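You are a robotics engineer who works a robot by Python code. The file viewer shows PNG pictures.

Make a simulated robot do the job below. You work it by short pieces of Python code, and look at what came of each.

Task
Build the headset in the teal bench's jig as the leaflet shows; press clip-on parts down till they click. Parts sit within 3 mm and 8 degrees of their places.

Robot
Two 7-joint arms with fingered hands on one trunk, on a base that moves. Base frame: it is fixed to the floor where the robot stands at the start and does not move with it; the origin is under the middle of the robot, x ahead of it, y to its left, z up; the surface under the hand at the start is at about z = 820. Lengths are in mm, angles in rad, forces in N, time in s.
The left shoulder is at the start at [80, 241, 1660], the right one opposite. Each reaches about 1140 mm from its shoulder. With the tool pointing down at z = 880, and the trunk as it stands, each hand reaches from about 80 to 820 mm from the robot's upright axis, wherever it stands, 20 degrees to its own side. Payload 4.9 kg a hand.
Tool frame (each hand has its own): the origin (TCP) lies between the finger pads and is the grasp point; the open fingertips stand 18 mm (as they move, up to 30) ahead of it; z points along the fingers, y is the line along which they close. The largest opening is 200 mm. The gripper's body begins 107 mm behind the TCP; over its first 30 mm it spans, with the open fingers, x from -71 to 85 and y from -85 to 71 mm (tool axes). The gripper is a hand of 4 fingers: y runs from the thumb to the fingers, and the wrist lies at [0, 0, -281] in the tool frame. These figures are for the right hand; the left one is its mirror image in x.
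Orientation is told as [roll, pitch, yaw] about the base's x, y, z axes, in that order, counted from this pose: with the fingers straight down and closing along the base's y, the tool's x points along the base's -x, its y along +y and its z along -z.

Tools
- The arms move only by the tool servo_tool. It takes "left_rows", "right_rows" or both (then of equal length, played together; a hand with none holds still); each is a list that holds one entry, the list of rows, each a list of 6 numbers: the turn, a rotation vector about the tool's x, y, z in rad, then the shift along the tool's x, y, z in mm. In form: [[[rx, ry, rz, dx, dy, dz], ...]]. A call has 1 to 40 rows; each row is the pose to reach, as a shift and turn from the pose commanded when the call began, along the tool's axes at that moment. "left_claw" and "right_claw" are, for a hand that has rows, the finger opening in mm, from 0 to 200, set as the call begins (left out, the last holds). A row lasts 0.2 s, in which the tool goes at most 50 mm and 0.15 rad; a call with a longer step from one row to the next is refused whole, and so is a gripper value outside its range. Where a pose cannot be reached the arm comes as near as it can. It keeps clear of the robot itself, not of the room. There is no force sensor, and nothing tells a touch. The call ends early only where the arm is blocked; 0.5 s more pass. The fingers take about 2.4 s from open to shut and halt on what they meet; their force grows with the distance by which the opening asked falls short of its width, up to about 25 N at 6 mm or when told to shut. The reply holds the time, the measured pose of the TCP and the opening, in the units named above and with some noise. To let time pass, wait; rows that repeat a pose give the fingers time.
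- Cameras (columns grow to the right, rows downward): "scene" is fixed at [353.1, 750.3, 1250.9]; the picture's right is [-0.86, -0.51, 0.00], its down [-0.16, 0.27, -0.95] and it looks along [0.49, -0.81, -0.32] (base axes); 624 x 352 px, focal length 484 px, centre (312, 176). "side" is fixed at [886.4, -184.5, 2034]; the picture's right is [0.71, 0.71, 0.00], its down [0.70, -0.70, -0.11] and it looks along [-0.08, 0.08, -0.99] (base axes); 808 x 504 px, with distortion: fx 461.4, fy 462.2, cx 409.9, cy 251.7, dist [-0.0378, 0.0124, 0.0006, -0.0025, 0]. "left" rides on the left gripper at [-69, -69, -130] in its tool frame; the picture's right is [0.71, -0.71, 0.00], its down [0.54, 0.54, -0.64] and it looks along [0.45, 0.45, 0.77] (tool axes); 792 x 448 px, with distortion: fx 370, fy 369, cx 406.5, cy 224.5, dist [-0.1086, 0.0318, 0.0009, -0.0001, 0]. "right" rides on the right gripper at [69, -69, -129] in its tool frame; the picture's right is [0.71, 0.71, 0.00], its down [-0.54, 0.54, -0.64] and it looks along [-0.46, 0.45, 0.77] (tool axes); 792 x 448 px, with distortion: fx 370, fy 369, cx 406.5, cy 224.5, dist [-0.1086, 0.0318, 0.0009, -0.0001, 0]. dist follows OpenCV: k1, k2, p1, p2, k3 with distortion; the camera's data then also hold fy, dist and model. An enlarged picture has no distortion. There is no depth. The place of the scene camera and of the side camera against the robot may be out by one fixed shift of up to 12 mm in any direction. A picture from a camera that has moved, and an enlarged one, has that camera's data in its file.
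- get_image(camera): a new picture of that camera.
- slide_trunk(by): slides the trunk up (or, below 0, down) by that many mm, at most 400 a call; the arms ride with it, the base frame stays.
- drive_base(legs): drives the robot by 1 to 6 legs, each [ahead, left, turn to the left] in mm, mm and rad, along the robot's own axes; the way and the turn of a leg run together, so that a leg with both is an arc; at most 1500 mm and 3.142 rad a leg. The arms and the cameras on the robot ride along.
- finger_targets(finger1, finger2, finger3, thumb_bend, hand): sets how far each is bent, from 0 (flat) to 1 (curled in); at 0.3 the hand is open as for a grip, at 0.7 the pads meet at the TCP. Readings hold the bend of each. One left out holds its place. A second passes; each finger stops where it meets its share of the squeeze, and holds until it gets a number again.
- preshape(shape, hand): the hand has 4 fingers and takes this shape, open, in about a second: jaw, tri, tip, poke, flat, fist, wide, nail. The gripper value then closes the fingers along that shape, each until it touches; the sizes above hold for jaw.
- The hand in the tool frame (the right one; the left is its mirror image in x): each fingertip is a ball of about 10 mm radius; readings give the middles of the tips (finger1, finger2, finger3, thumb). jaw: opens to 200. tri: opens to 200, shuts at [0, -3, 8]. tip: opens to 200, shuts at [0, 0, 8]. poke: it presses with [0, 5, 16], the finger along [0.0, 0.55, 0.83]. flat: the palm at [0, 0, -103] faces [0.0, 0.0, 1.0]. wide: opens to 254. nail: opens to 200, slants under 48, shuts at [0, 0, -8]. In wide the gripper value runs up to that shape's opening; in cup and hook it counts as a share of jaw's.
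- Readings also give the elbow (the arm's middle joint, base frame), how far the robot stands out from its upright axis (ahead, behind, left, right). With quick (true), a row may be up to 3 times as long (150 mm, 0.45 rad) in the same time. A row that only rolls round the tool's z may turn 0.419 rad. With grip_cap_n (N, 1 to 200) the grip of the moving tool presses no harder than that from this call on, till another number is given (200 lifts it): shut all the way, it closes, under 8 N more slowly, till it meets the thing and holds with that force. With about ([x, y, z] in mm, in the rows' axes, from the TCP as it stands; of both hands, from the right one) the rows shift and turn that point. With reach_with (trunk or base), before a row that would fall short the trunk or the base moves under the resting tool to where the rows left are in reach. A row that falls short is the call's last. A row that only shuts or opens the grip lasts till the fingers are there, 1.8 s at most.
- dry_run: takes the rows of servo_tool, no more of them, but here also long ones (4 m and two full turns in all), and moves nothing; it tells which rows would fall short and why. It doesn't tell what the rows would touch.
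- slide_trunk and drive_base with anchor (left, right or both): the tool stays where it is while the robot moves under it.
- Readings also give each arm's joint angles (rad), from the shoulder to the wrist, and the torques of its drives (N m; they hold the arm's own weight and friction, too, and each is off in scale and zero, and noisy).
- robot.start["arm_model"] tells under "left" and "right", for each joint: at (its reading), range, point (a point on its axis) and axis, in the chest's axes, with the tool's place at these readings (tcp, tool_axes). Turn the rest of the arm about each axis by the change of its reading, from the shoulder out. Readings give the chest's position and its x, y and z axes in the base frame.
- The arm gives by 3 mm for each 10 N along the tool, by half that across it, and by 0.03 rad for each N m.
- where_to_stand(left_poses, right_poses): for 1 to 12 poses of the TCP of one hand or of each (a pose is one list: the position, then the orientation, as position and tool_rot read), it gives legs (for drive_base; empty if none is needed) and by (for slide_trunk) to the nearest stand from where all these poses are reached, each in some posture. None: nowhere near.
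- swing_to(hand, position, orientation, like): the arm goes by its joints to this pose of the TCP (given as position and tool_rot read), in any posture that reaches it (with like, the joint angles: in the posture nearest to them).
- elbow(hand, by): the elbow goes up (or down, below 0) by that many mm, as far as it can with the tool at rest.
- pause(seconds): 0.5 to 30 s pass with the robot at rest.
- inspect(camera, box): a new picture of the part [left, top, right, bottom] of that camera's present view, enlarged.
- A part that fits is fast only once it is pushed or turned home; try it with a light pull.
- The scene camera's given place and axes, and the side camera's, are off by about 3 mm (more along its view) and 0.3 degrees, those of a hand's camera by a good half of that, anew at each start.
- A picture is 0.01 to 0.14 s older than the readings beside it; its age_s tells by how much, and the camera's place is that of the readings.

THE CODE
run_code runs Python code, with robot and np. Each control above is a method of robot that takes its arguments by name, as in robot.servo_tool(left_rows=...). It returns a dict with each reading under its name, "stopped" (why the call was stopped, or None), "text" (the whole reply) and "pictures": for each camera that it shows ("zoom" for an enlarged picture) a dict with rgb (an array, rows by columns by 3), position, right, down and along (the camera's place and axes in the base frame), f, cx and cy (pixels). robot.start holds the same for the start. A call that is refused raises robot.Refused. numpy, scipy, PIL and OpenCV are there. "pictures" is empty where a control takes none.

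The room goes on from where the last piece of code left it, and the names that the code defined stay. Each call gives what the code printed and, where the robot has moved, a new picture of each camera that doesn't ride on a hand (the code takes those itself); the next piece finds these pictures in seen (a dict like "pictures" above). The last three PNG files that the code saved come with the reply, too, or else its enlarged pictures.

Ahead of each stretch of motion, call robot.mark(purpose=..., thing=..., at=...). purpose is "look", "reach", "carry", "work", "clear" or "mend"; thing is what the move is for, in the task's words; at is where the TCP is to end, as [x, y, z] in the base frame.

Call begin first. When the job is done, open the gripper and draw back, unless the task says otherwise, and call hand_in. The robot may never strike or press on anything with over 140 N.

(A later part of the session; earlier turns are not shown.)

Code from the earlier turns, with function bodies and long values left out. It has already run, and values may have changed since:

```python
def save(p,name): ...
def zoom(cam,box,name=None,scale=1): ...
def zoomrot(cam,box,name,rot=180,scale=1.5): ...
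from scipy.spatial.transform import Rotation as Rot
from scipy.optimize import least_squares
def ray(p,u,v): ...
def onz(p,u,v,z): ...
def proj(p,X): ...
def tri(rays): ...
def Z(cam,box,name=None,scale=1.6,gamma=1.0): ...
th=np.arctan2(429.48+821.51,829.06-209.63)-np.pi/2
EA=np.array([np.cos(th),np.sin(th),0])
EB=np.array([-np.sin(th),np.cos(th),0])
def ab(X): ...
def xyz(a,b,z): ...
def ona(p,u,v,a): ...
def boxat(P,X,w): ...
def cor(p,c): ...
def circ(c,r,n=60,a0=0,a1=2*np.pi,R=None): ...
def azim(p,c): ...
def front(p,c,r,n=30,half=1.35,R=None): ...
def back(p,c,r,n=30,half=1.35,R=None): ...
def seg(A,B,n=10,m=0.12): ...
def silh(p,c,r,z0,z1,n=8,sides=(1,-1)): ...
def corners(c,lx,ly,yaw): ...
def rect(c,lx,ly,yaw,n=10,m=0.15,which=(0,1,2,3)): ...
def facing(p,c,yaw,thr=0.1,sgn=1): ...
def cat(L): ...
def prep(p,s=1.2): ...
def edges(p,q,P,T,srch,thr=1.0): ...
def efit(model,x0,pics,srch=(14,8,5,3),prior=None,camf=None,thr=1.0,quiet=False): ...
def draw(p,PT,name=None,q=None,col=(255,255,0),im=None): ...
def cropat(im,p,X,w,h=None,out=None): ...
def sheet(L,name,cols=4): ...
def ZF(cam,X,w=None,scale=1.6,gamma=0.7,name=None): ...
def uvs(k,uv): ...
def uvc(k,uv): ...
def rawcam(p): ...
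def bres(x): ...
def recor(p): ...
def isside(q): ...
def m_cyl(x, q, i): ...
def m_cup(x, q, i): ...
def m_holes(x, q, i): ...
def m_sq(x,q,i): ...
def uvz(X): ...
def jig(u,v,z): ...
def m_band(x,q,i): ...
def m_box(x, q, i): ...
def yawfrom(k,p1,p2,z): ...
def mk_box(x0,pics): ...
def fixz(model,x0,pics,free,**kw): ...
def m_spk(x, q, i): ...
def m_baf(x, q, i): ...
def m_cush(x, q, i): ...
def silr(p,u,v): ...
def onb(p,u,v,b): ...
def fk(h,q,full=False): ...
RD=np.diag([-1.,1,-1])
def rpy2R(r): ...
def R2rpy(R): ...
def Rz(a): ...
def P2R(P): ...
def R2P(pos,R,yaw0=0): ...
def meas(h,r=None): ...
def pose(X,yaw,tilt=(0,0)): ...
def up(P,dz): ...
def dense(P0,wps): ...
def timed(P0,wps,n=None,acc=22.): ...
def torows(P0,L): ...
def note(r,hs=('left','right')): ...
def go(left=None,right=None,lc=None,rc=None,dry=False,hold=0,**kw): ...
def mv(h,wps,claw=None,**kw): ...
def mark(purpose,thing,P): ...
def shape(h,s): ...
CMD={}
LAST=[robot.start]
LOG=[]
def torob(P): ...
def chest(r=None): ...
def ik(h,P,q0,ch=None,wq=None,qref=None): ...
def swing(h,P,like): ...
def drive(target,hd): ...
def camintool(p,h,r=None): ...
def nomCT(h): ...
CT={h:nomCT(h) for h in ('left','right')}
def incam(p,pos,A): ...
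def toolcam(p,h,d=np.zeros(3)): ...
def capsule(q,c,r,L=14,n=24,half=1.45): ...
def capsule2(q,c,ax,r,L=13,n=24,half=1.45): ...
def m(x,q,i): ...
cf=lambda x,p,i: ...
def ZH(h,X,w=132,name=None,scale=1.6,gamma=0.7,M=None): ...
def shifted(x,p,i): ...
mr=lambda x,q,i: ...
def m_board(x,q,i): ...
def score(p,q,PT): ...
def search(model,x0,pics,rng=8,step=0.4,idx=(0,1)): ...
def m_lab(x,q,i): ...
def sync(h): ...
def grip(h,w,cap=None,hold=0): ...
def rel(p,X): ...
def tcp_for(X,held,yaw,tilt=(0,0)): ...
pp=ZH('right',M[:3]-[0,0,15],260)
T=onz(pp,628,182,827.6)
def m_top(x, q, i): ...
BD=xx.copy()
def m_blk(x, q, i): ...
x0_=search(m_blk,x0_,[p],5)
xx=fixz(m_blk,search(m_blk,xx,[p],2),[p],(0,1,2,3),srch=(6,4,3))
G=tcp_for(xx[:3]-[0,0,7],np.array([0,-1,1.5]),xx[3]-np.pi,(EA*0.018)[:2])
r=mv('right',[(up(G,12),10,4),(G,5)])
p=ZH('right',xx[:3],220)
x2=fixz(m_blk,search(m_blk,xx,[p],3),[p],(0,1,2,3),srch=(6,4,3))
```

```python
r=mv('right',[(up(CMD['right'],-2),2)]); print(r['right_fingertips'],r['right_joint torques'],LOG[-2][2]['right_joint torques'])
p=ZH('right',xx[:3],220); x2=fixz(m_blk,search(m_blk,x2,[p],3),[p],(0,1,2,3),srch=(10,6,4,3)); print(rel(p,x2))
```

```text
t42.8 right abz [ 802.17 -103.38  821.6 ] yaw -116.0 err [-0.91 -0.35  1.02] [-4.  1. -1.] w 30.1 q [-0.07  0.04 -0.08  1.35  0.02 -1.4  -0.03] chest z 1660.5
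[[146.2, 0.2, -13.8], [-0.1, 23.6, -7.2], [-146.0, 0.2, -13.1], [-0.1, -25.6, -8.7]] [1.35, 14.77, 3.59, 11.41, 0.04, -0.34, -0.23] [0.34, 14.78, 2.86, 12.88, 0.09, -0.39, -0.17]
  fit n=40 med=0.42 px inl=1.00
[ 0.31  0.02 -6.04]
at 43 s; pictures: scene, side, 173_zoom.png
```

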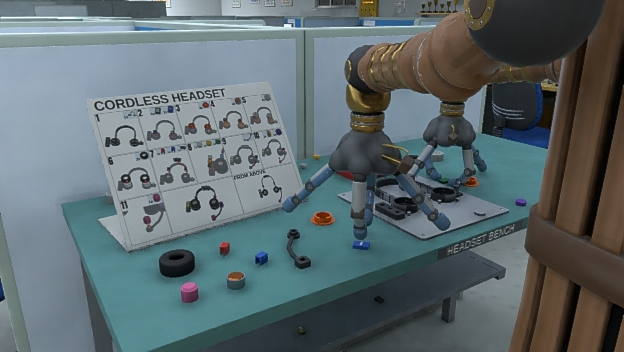

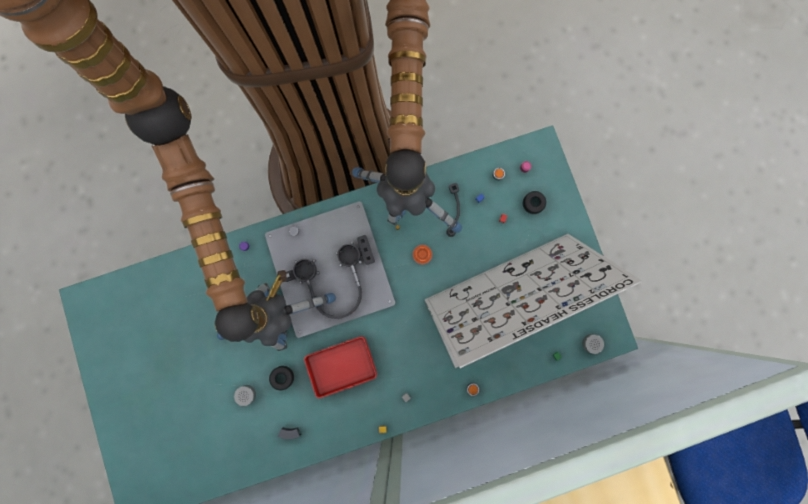

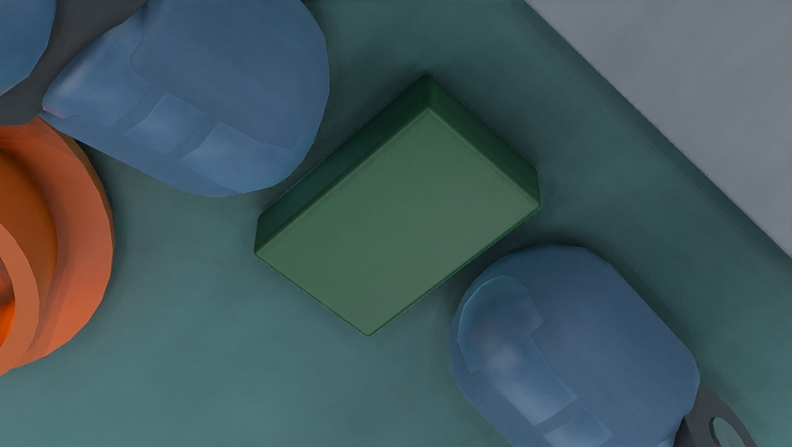

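```python
grip('right',0,5)
p=ZH('right',xx[:3],220,'a.png')
r=mv('right',[(up(CMD['right'],20),8)]); print(r['right_fingertips'])
p=ZH('right',xx[:3]+[0,0,18],220,'b.png'); s=ZF('scene',BD[:3]+[0,0,20],w=70,name='c.png',scale=2)
```

```text
t43.5 right abz [ 802.58 -103.52  822.1 ] yaw -116.0 err [-0.61 -0.65  1.52] [-4.  0. -1.] w 15.5 q [-0.07  0.04 -0.08  1.35  0.02 -1.4  -0.03] chest z 1660.5
[[146.2, 0.2, -13.8], [0.0, 18.2, -7.8], [-146.0, 0.2, -13.1], [0.2, -18.0, -8.2]]
t44.6 right abz [ 802.13 -103.29  841.5 ] yaw -116.0 err [-0.91 -0.25  0.92] [-4.  0. -1.] w 18.0 q [-0.07  0.03 -0.08  1.42  0.01 -1.45 -0.03] chest z 1660.4
[[125.1, -0.4, 2.1], [0.0, 17.2, -9.2], [-125.6, 0.0, 1.7], [-0.3, -18.0, -9.0]]
at 45 s; pictures: scene, side, a.png, b.png, c.png
```

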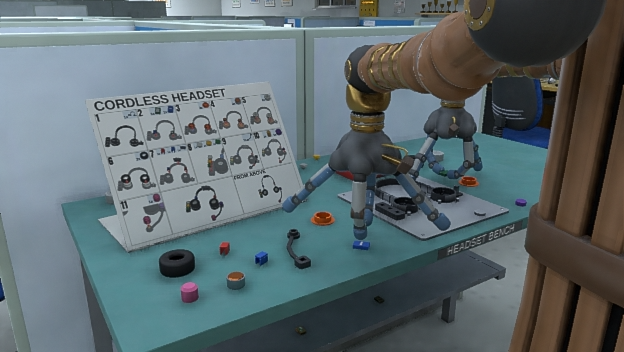

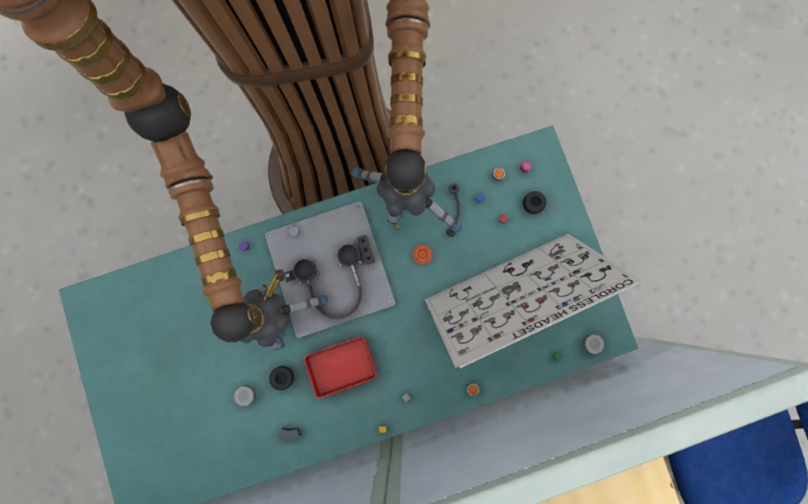

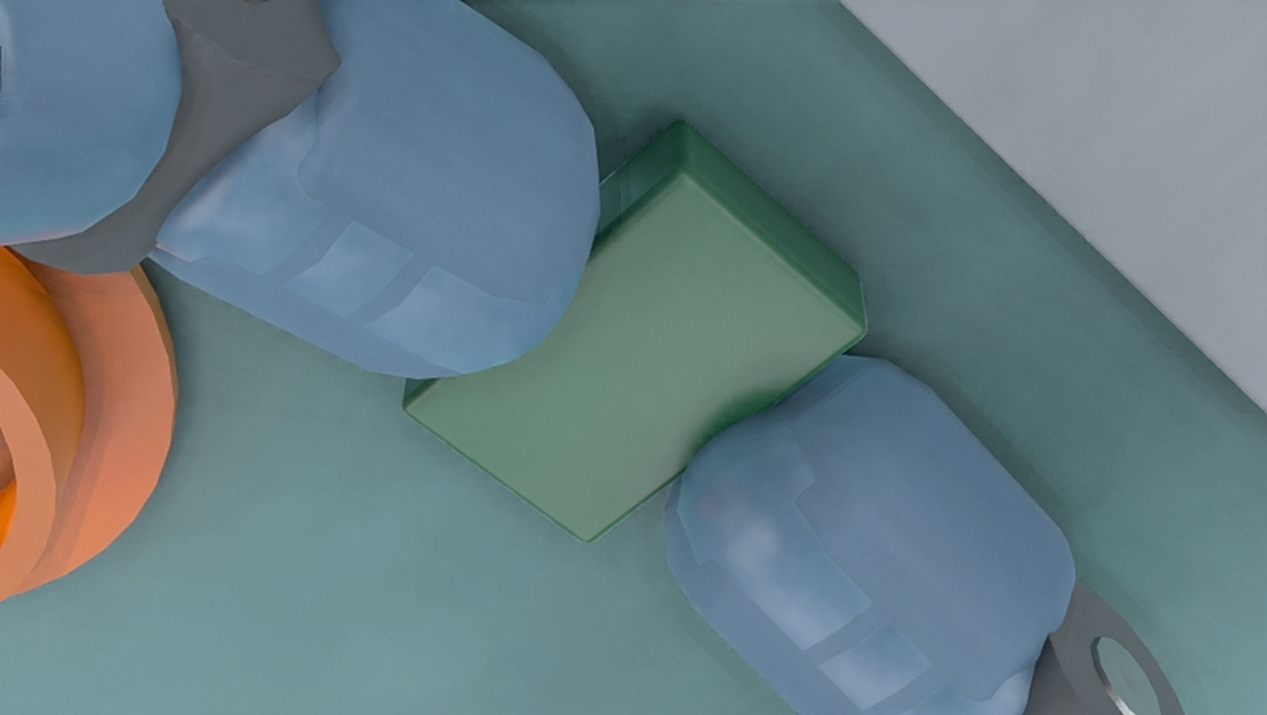

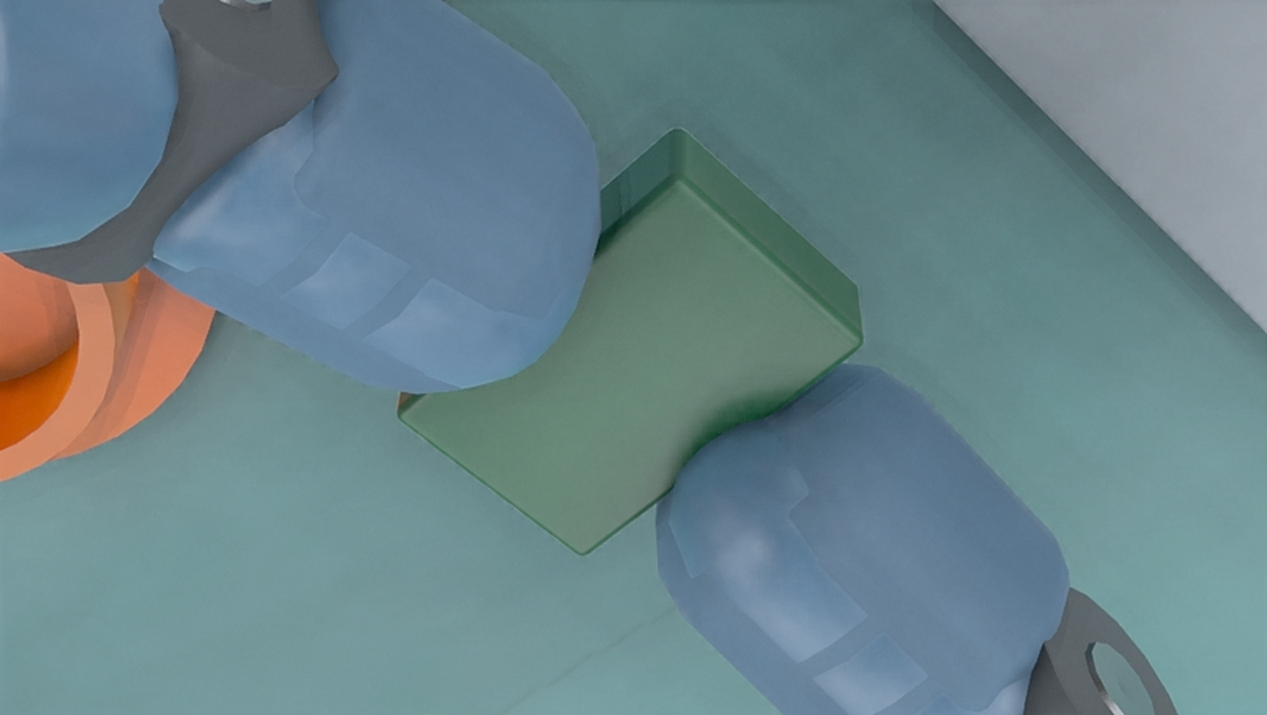

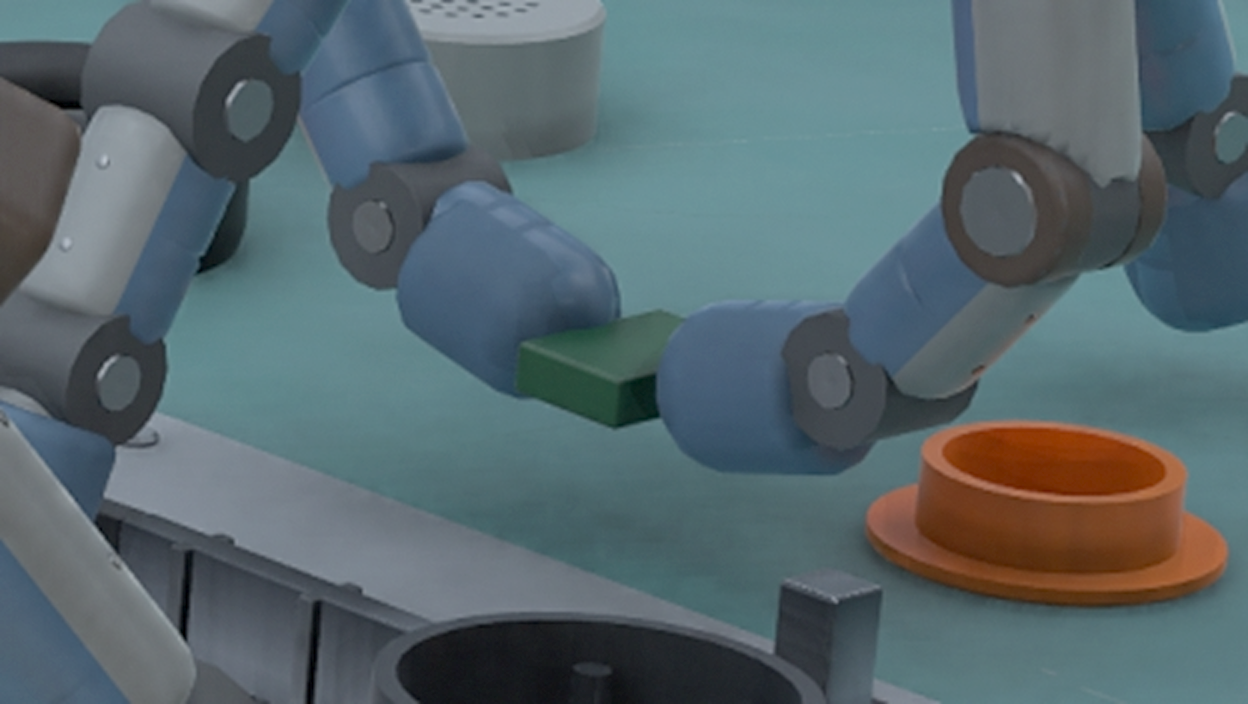

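```python
x3=fixz(m_blk,search(m_blk,x2+[0,0,20,0,0,0,0],[p],3),[p],(0,1,2,3),srch=(10,6,4,3)); print(rel(p,x3)); im1=draw(p,m_blk(x3,p,0))
r=robot.pause(seconds=2); note(r,['right']); print(r['right_fingertips'])
p=ZH('right',x3[:3],220); x4=fixz(m_blk,search(m_blk,x3,[p],3),[p],(0,1,2,3),srch=(10,6,4,3)); print(rel(p,x4))
sheet([im1,draw(p,m_blk(x4,p,0))],'a.png',1)
```

```text
fit n=30 med=0.33 px inl=0.83
[ 0.88 -1.26 -7.76]
t46.6 right abz [ 802.31 -103.2   841.4 ] yaw -116.0 err [-0.71 -0.25  0.82] [-4.  0. -1.] w 18.0 q [-0.07  0.03 -0.08  1.42  0.01 -1.45 -0.03] chest z 1660.4
[[121.9, 0.4, 3.4], [0.0, 17.2, -9.2], [-122.4, -0.5, 2.8], [-0.3, -18.0, -9.0]]
  fit n=30 med=0.37 px inl=0.90
[ 0.89 -0.83 -7.81]
at 47 s; pictures: scene, side, a.png
```

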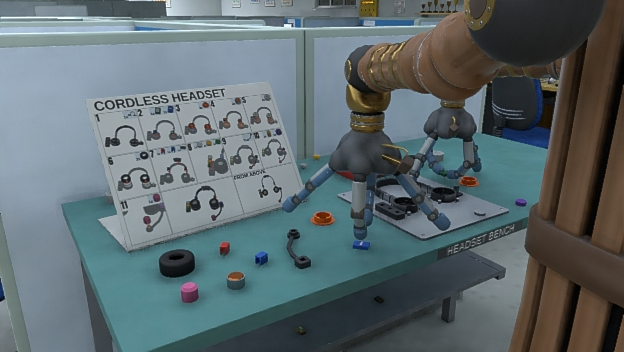

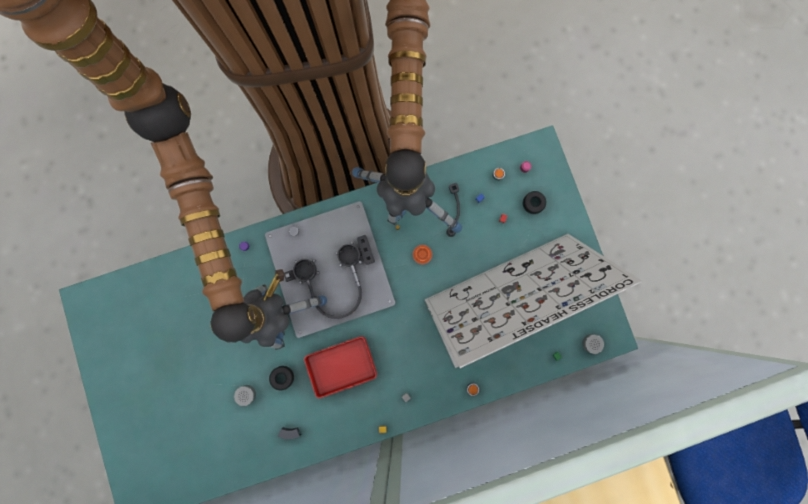

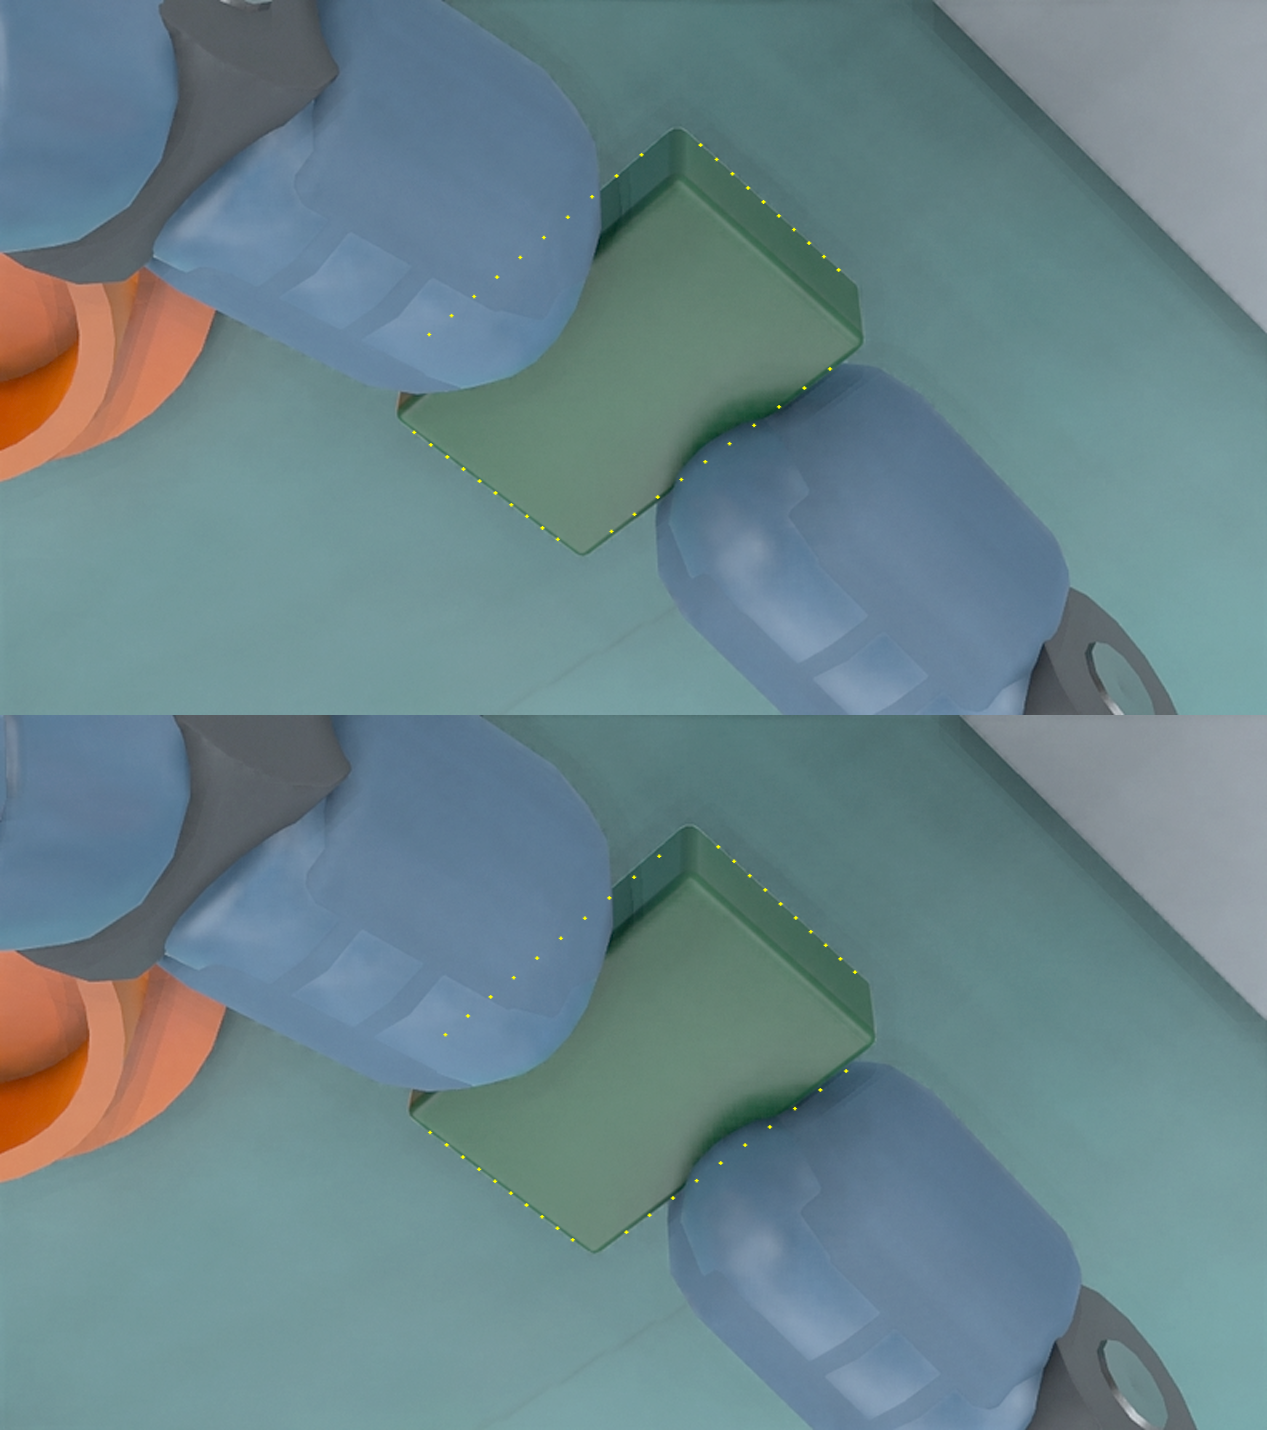

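```python
sync('left'); sync('right')
HP=xyz(770,60,1040); tR=(EA*np.pi/2)[:2]; yR=th-np.pi/2; yL=th-np.pi
PRh=pose(HP,yR,tR); PLh=pose(HP+EB*52,yL,-tR)
P=CMD['right']; Q=CMD['left']
wr=[(up(P,60),14,25),(pose(xyz(795,-60,995),yR,tR*0.3),30,50),(PRh,35)]
wl=[(up(Q,45),25,25),(pose(xyz(690,260,990),(Q[5]+yL)/2,-tR*0.3),40,50),(PLh,40)]
L=go(right=wr,left=wl,dry=True)
for h in ('right','left'):
    q=np.array(LAST[0][h+'_joint angles'])
    for i,Pp in enumerate(L[h]):
        q,e,J=ik(h,Pp,q)
        if i%4==0 or i==len(L[h])-1: print(h,i,ab(Pp[:3]),q,round(e,1),ab(J[3]))
```

```text
21 rows; every row is in reach
left fingertips at the last pose, as now bent (base frame): [[617.0, -167.0, 1041.0], [737.0, -247.0, 1067.0], [877.0, -293.0, 1042.0], [737.0, -247.0, 1014.0]]
right fingertips at the last pose, as now bent (base frame): [[720.0, -284.0, 1162.0], [729.0, -302.0, 1040.0], [719.0, -284.0, 918.0], [698.0, -287.0, 1040.0]]
right 0 [ 802.31 -103.2   852.62] [-0.06  0.04 -0.07  1.43  0.02 -1.47 -0.03] 0.0 [ 395.91  -97.92 1215.8 ]
right 4 [801.   -95.45 917.72] [-0.05  0.02 -0.06  1.61  0.1  -1.63 -0.06] 0.0 [ 387.28  -98.68 1214.72]
right 8 [794.95 -61.24 980.25] [ 0.02  0.02  0.01  1.69  0.45 -1.78 -0.11] 0.0 [ 387.98 -104.88 1214.9 ]
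right 12 [ 786.79  -20.6  1009.58] [ 0.06  0.03  0.07  1.6   0.82 -1.82 -0.15] 0.0 [ 389.5  -109.94 1215.22]
right 16 [ 777.66   23.23 1026.21] [ 0.07  0.04  0.09  1.39  1.18 -1.83 -0.24] 0.0 [ 395.41 -113.06 1216.09]
right 20 [ 770.   60. 1040.] [ 0.04  0.08  0.09  1.14  1.46 -1.84 -0.36] 0.0 [ 410.98 -114.27 1218.52]
left 0 [628.5  305.51 880.82] [-0.19 -0.5   0.01  1.96  0.   -1.46 -0.49] 0.0 [ 246.24  441.57 1247.9 ]
left 4 [656.54 284.76 949.25] [-0.19 -0.48  0.12  2.1   0.26 -1.56 -0.75] 0.0 [ 254.46  444.44 1245.11]
left 8 [693.28 248.66 989.24] [-0.17 -0.42  0.24  2.06  0.64 -1.59 -1.07] 0.0 [ 280.62  436.46 1234.97]
left 12 [ 722.01  200.78 1010.01] [-0.12 -0.34  0.29  1.89  1.01 -1.56 -1.35] 0.0 [ 309.44  423.19 1225.59]
left 16 [ 749.04  150.78 1026.9 ] [-0.09 -0.24  0.27  1.63  1.35 -1.54 -1.64] 0.0 [ 349.25  408.4  1216.88]
left 20 [ 770.  112. 1040.] [-0.08 -0.14  0.22  1.38  1.61 -1.56 -1.9 ] 0.0 [ 392.58  395.26 1212.21]
at 47 s; pictures: scene, side
```

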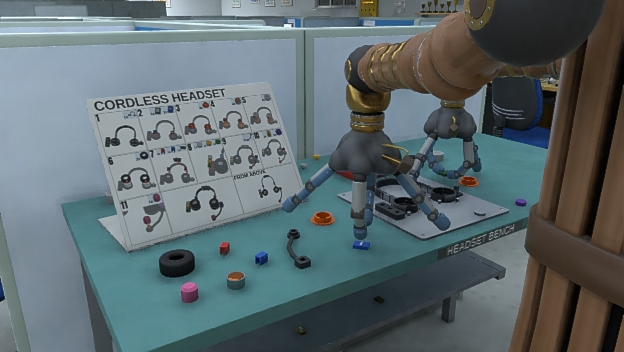

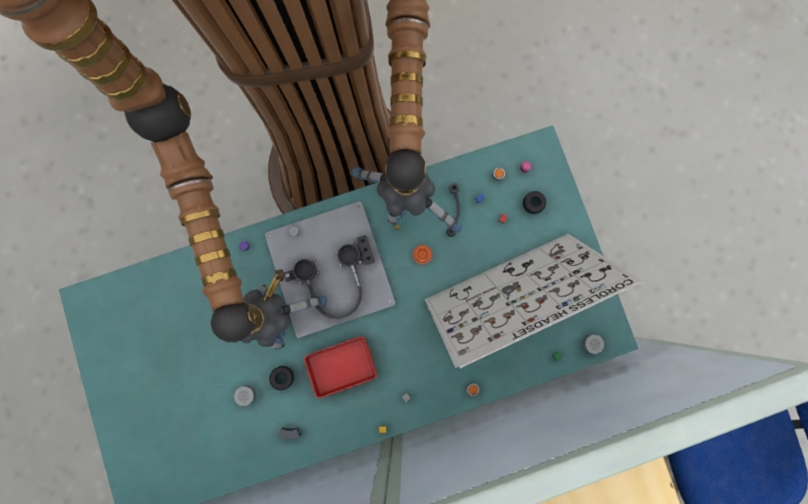

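```python
HP=xyz(770,95,1040); PRh=pose(HP,yR,tR); PLh=pose(HP+EB*45,yL,-tR)
wr=[(up(P,60),14,25),(pose(xyz(795,-50,995),yR,tR*0.3),30,50),(PRh,35)]
wl=[(up(Q,45),25,25),(pose(xyz(690,270,990),(Q[5]+yL)/2,-tR*0.3),40,50),(PLh,40)]
go(right=wr,left=wl+[(pose(HP+EB*6,yL,-tR),10)],dry=True)
mark('mend','circuit board (turn it over, hand to hand)',PRh)
r=go(right=wr,left=wl,lc=44); print(r['right_fingertips'],r['left_fingertips'])
p=ZH('right',HP,220,'a.png'); pl=ZH('left',HP,200,'b.png')
```

```text
21 rows; every row is in reach
left fingertips at the last pose, as now bent (base frame): [[612.0, -177.0, 1041.0], [732.0, -257.0, 1067.0], [872.0, -303.0, 1042.0], [732.0, -257.0, 1014.0]]
right fingertips at the last pose, as now bent (base frame): [[735.0, -252.0, 1162.0], [745.0, -271.0, 1040.0], [735.0, -253.0, 918.0], [714.0, -255.0, 1040.0]]
t51.3 left abz [ 770.61  140.88 1042.3 ] yaw -206.3 err [0.94 0.51 2.3 ] [-2. -1.  0.] w 43.8 q [-0.09 -0.16  0.3   1.4   1.6  -1.62 -1.9 ] chest z 1661.6
t51.3 right abz [ 769.95   97.59 1040.3 ] yaw -116.2 err [1.1  2.34 0.3 ] [0. 4. 3.] w 17.8 q [ 0.02  0.04  0.03  1.2   1.5  -1.76 -0.34] chest z 1661.6
[[120.3, -0.2, 3.9], [-0.7, 18.7, -7.8], [-121.3, -0.7, 3.2], [-0.2, -17.6, -9.1]] [[-142.2, -0.3, -10.7], [0.5, 32.2, 7.8], [146.0, 0.4, -13.1], [0.8, -32.0, 8.1]]
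at 51 s; pictures: scene, side, a.png, b.png
```

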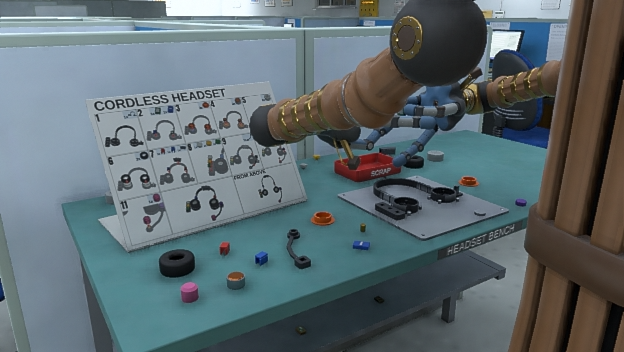

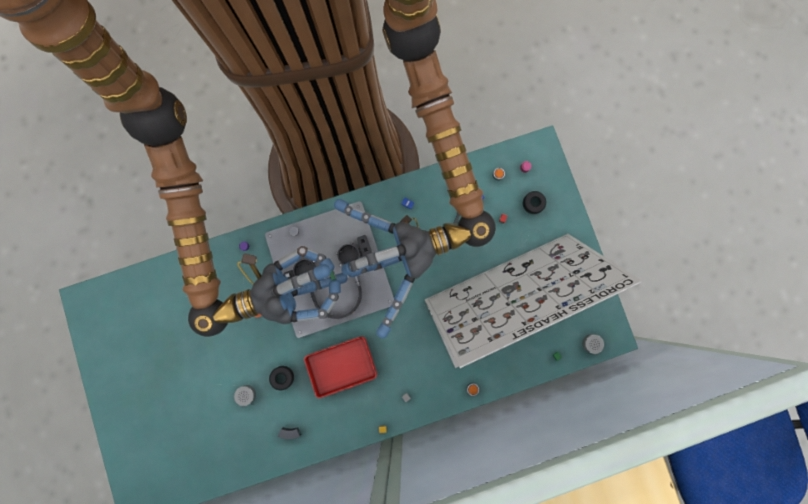

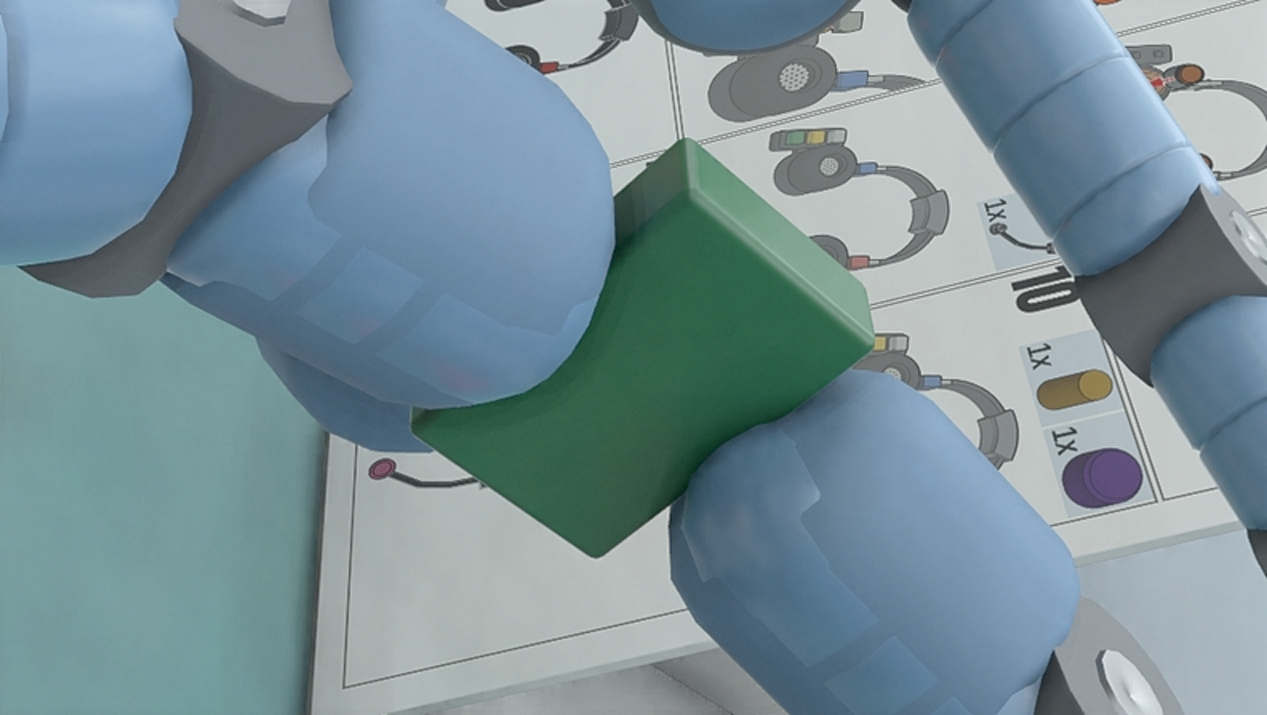

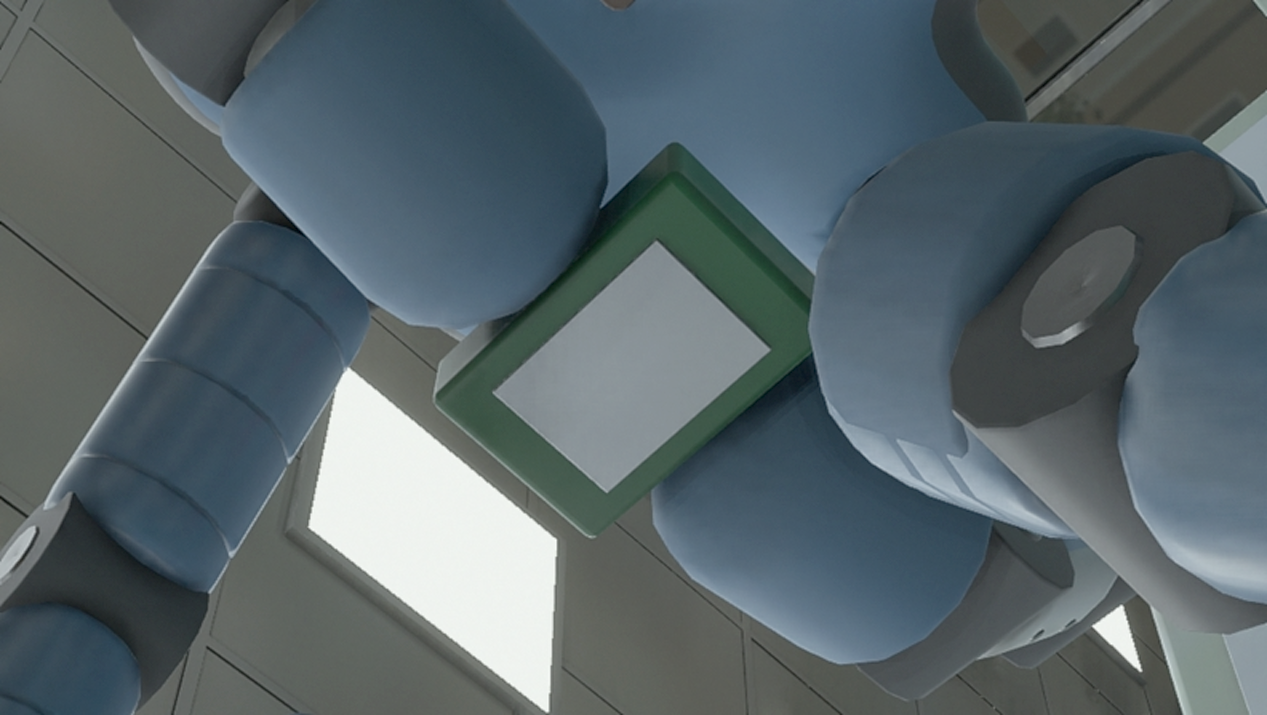

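```python
def virt(p):
    h=p['h']; q=incam(p,RD@CT[h][0],RD@CT[h][1]); q['M']=np.zeros(6); return q
def rigid(PT,x):  # x: pos(3), yaw, tx, ty
    R=Rot.from_rotvec([x[4],x[5],0]).as_matrix()@Rz(x[3]); return PT[0]@R.T+np.array(x[:3]),PT[1]@R.T
def m_lab6(x,q,i): return rigid(rect([0,0,0.2],20,14,0,12,0.08),x)
v=virt(pl); T=onz(v,634,366,-43)
x0=[*T,np.pi/2,0,0]
K=np.array([(657,241),(770,349),(607,492),(494,394)],float)
def cornerfit(v,K,x0,model):
    best=None
    for k in range(4):
        for sg in (1,-1):
            Kk=np.roll(K[::sg],k,0); s=least_squares(lambda x:(proj(v,rigid((model,model),x)[0])-Kk).ravel(),x0)
            c=s.cost+50*np.sum((s.x[3:]-np.array(x0)[3:])**2)
            if best is None or c<best[0]: best=(c,s.x)
    return best[1]
x0=cornerfit(v,K,x0,np.array(corners([0,0,0.2],20,14,0)))
xx=efit(m_lab6,x0,[v],srch=(5,3)); print(RD@xx[:3],np.degrees(xx[3:]))
ML=meas('left'); print('by left, world',ab(ML[:3]+P2R(ML)@RD@xx[:3]),' by right',ab(meas('right')[:3]+P2R(meas('right'))@[0.9,-0.8,-0.8]))
```

```text
fit n=48 med=0.04 px inl=1.00
[-0.82 -1.93 45.16] [89.88  1.12  1.95]
by left, world [ 769.84   95.71 1040.43]  by right [ 769.15   96.79 1041.2 ]
at 51 s; pictures: none, as the robot has not moved
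```

```python
sync('left'); CMD['left'][3:5]=ML[3:5]
RL=P2R(ML); Xw=ML[:3]+RL@RD@xx[:3]; Rn=RL@RD@Rot.from_rotvec([xx[4],xx[5],0]).as_matrix()@Rz(xx[3]-np.pi/2)@RD
G=R2P(Xw-Rn@[0,0,6.5],Rn,yL); G1=G.copy(); G1[:3]-=Rn@[0,0,16]
mark('mend','circuit board (turn it over, hand to hand)',G)
r=mv('left',[(G1,12,5),(G,6)])
pl=ZH('left',Xw,200); v=virt(pl); x0=search(m_lab6,[0,0,-6.5,np.pi/2,0,0],[v],4); xx=efit(m_lab6,x0,[v],srch=(10,6,4,3)); print(RD@xx[:3],np.degrees(xx[3:]))
draw(v,m_lab6(xx,v,0),'a.png'); p=ZH('right',Xw,260,'b.png')
```

```text
t52.6 left abz [ 769.43  101.79 1040.5 ] yaw -204.5 err [-0.35 -0.29  0.21] [ 1.  3. -0.] w 43.8 q [-0.12 -0.17  0.22  1.4   1.66 -1.51 -1.92] chest z 1661.6
  fit n=48 med=0.04 px inl=1.00
[0.44 0.33 5.89] [90.04 -0.21 -0.35]
at 53 s; pictures: scene, side, a.png, b.png
```

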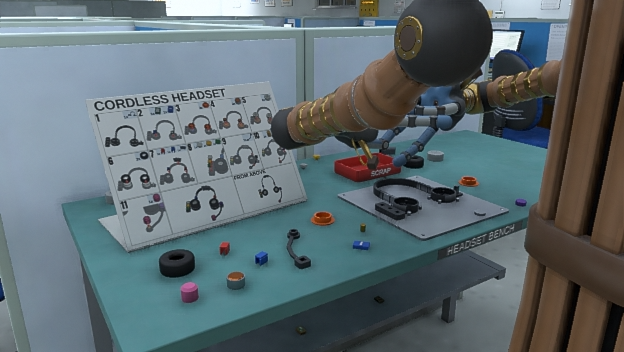

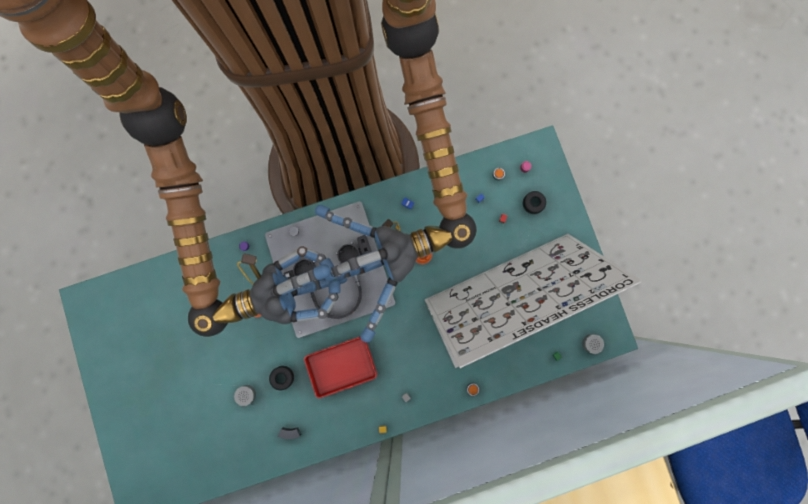

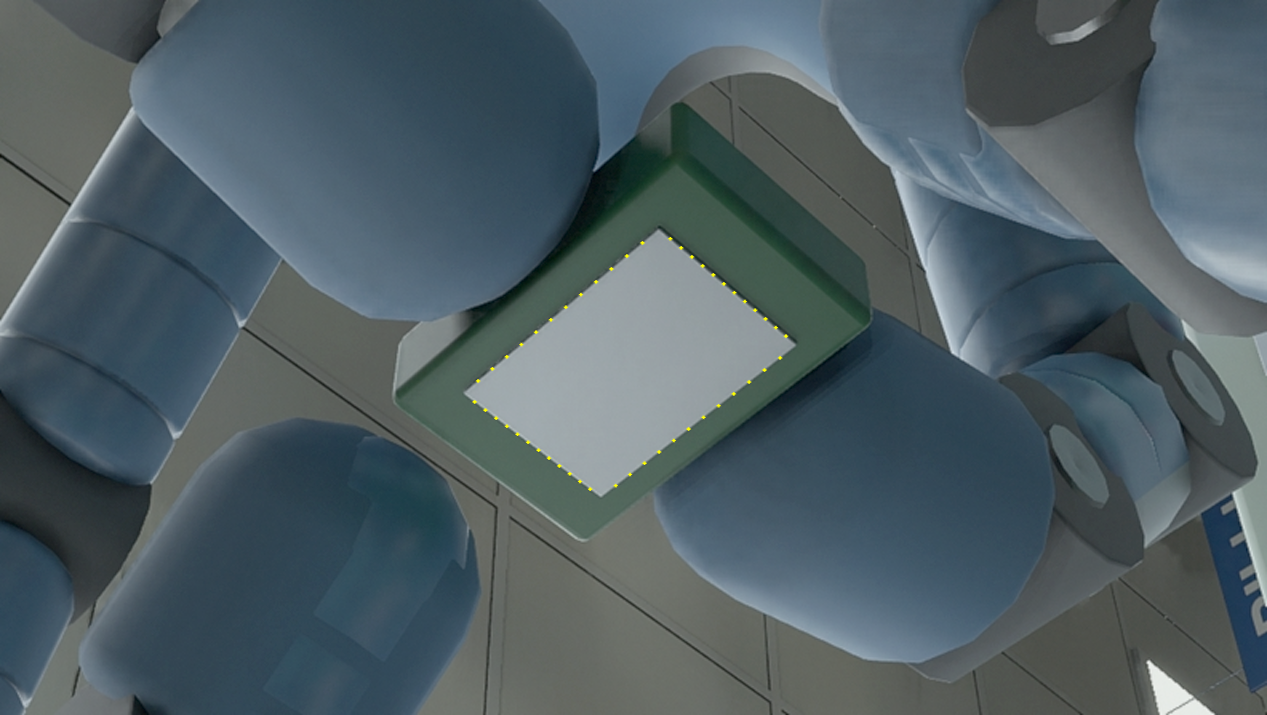

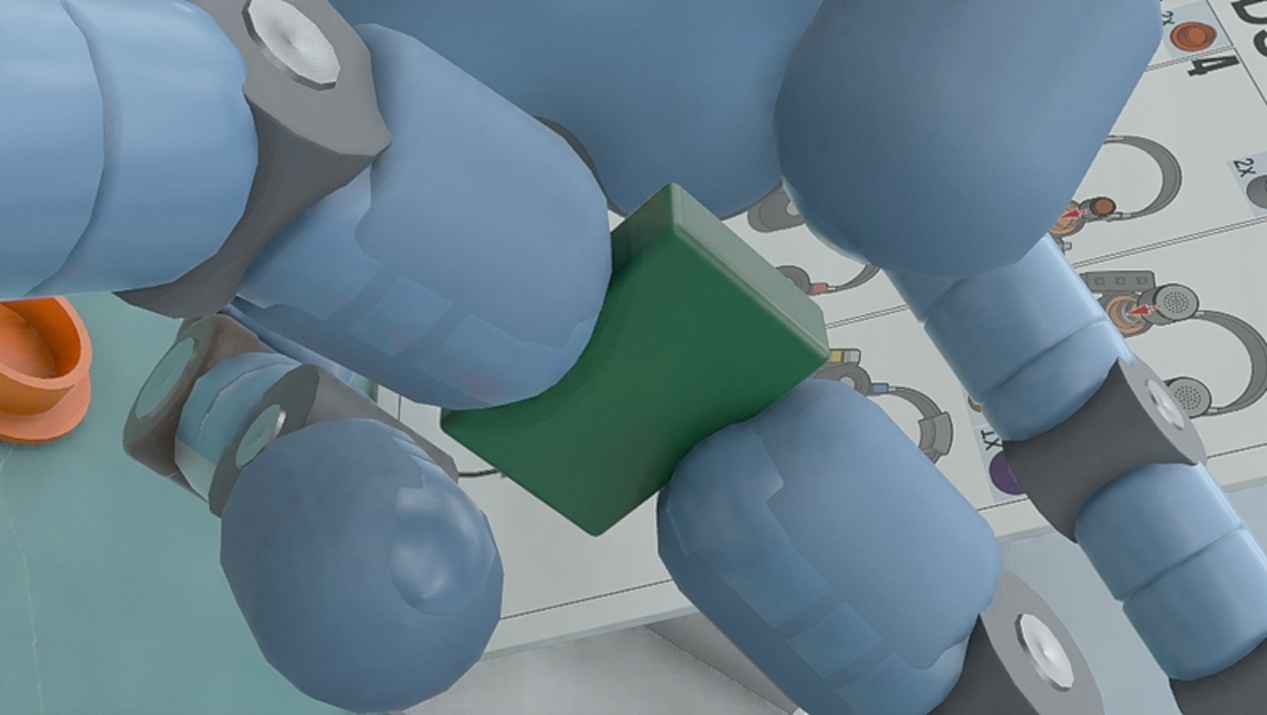

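```python
r=grip('left',0,7,hold=2)
pl=ZH('left',Xw,200); v=virt(pl); x0=search(m_lab6,xx,[v],3); xx=efit(m_lab6,x0,[v],srch=(10,6,4,3)); print(RD@xx[:3],np.degrees(xx[3:]))
draw(v,m_lab6(xx,v,0),'a.png'); p=ZH('right',Xw,260,'b.png')
```

```text
t54.5 left abz [ 769.39  101.88 1040.4 ] yaw -204.5 err [-0.35 -0.19  0.11] [ 1.  3. -0.] w 25.3 q [-0.12 -0.17  0.22  1.4   1.66 -1.5  -1.92] chest z 1661.6
[[-128.8, -0.1, 1.0], [0.2, 23.0, 8.2], [125.5, -0.2, 1.8], [0.2, -21.8, 7.7]]
  fit n=48 med=0.04 px inl=1.00
[0.38 0.72 5.62] [89.77 -0.51 -0.8 ]
at 55 s; pictures: scene, side, a.png, b.png
```

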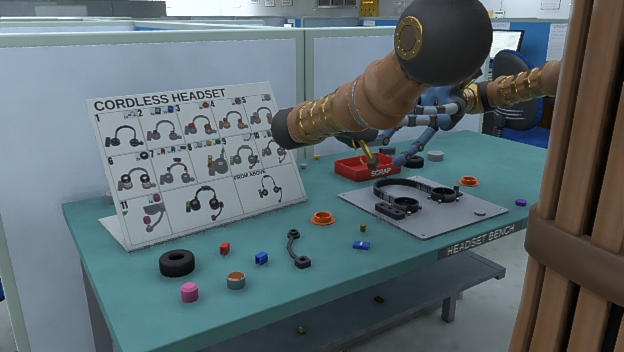

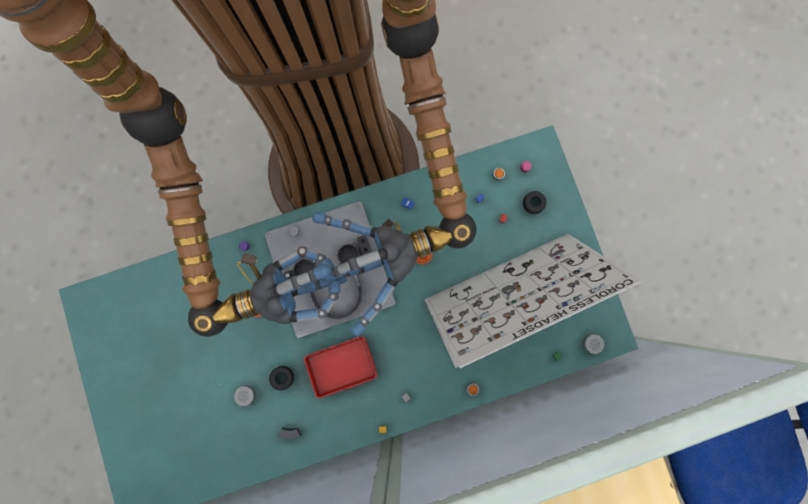

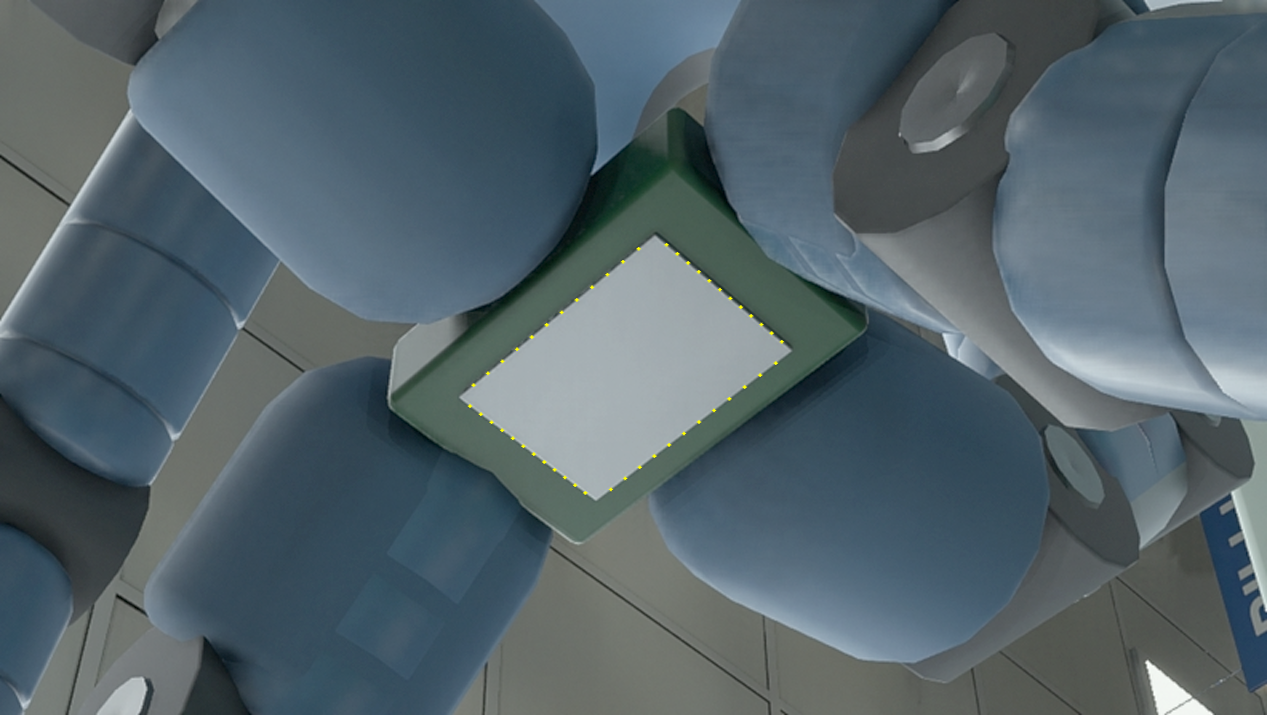

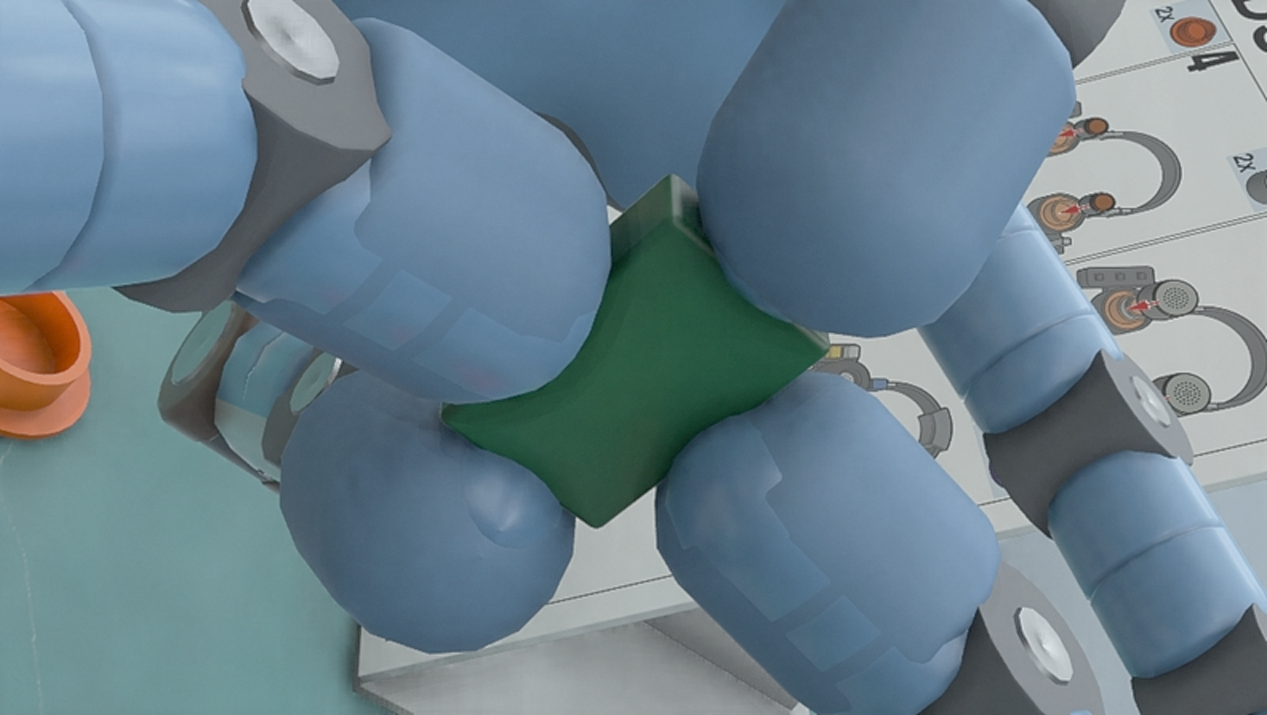

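```python
mark('clear','circuit board',CMD['right'][:3]-EB*60)
P=CMD['right'].copy(); P1=P.copy(); P1[:3]-=EB*70
L=np.r_[[P,P],timed(P,[(P1,30)])]
r=robot.servo_tool(right_rows=torows(P,L),right_claw=34.,grip_cap_n=200.); CMD['right']=P1; note(r,['right']); print(r['left_fingertips'])
pl=ZH('left',Xw,200); v=virt(pl); x0=search(m_lab6,xx,[v],3); xx=efit(m_lab6,x0,[v],srch=(10,6,4,3)); print(RD@xx[:3],np.degrees(xx[3:]))
draw(v,m_lab6(xx,v,0),'a.png')
```

```text
t57.0 right abz [ 773.07   27.05 1040.3 ] yaw -116.3 err [3.66 0.47 0.3 ] [-1.  2.  1.] w 34.3 q [ 0.11  0.09  0.09  1.14  1.44 -1.91 -0.36] chest z 1661.4
[[-115.5, 0.1, 6.0], [0.2, 23.0, 8.2], [116.3, 0.3, 5.9], [-0.2, -21.3, 7.6]]
  fit n=48 med=0.04 px inl=1.00
[0.41 0.85 5.61] [89.77 -0.66 -0.41]
at 57 s; pictures: scene, side, a.png
```

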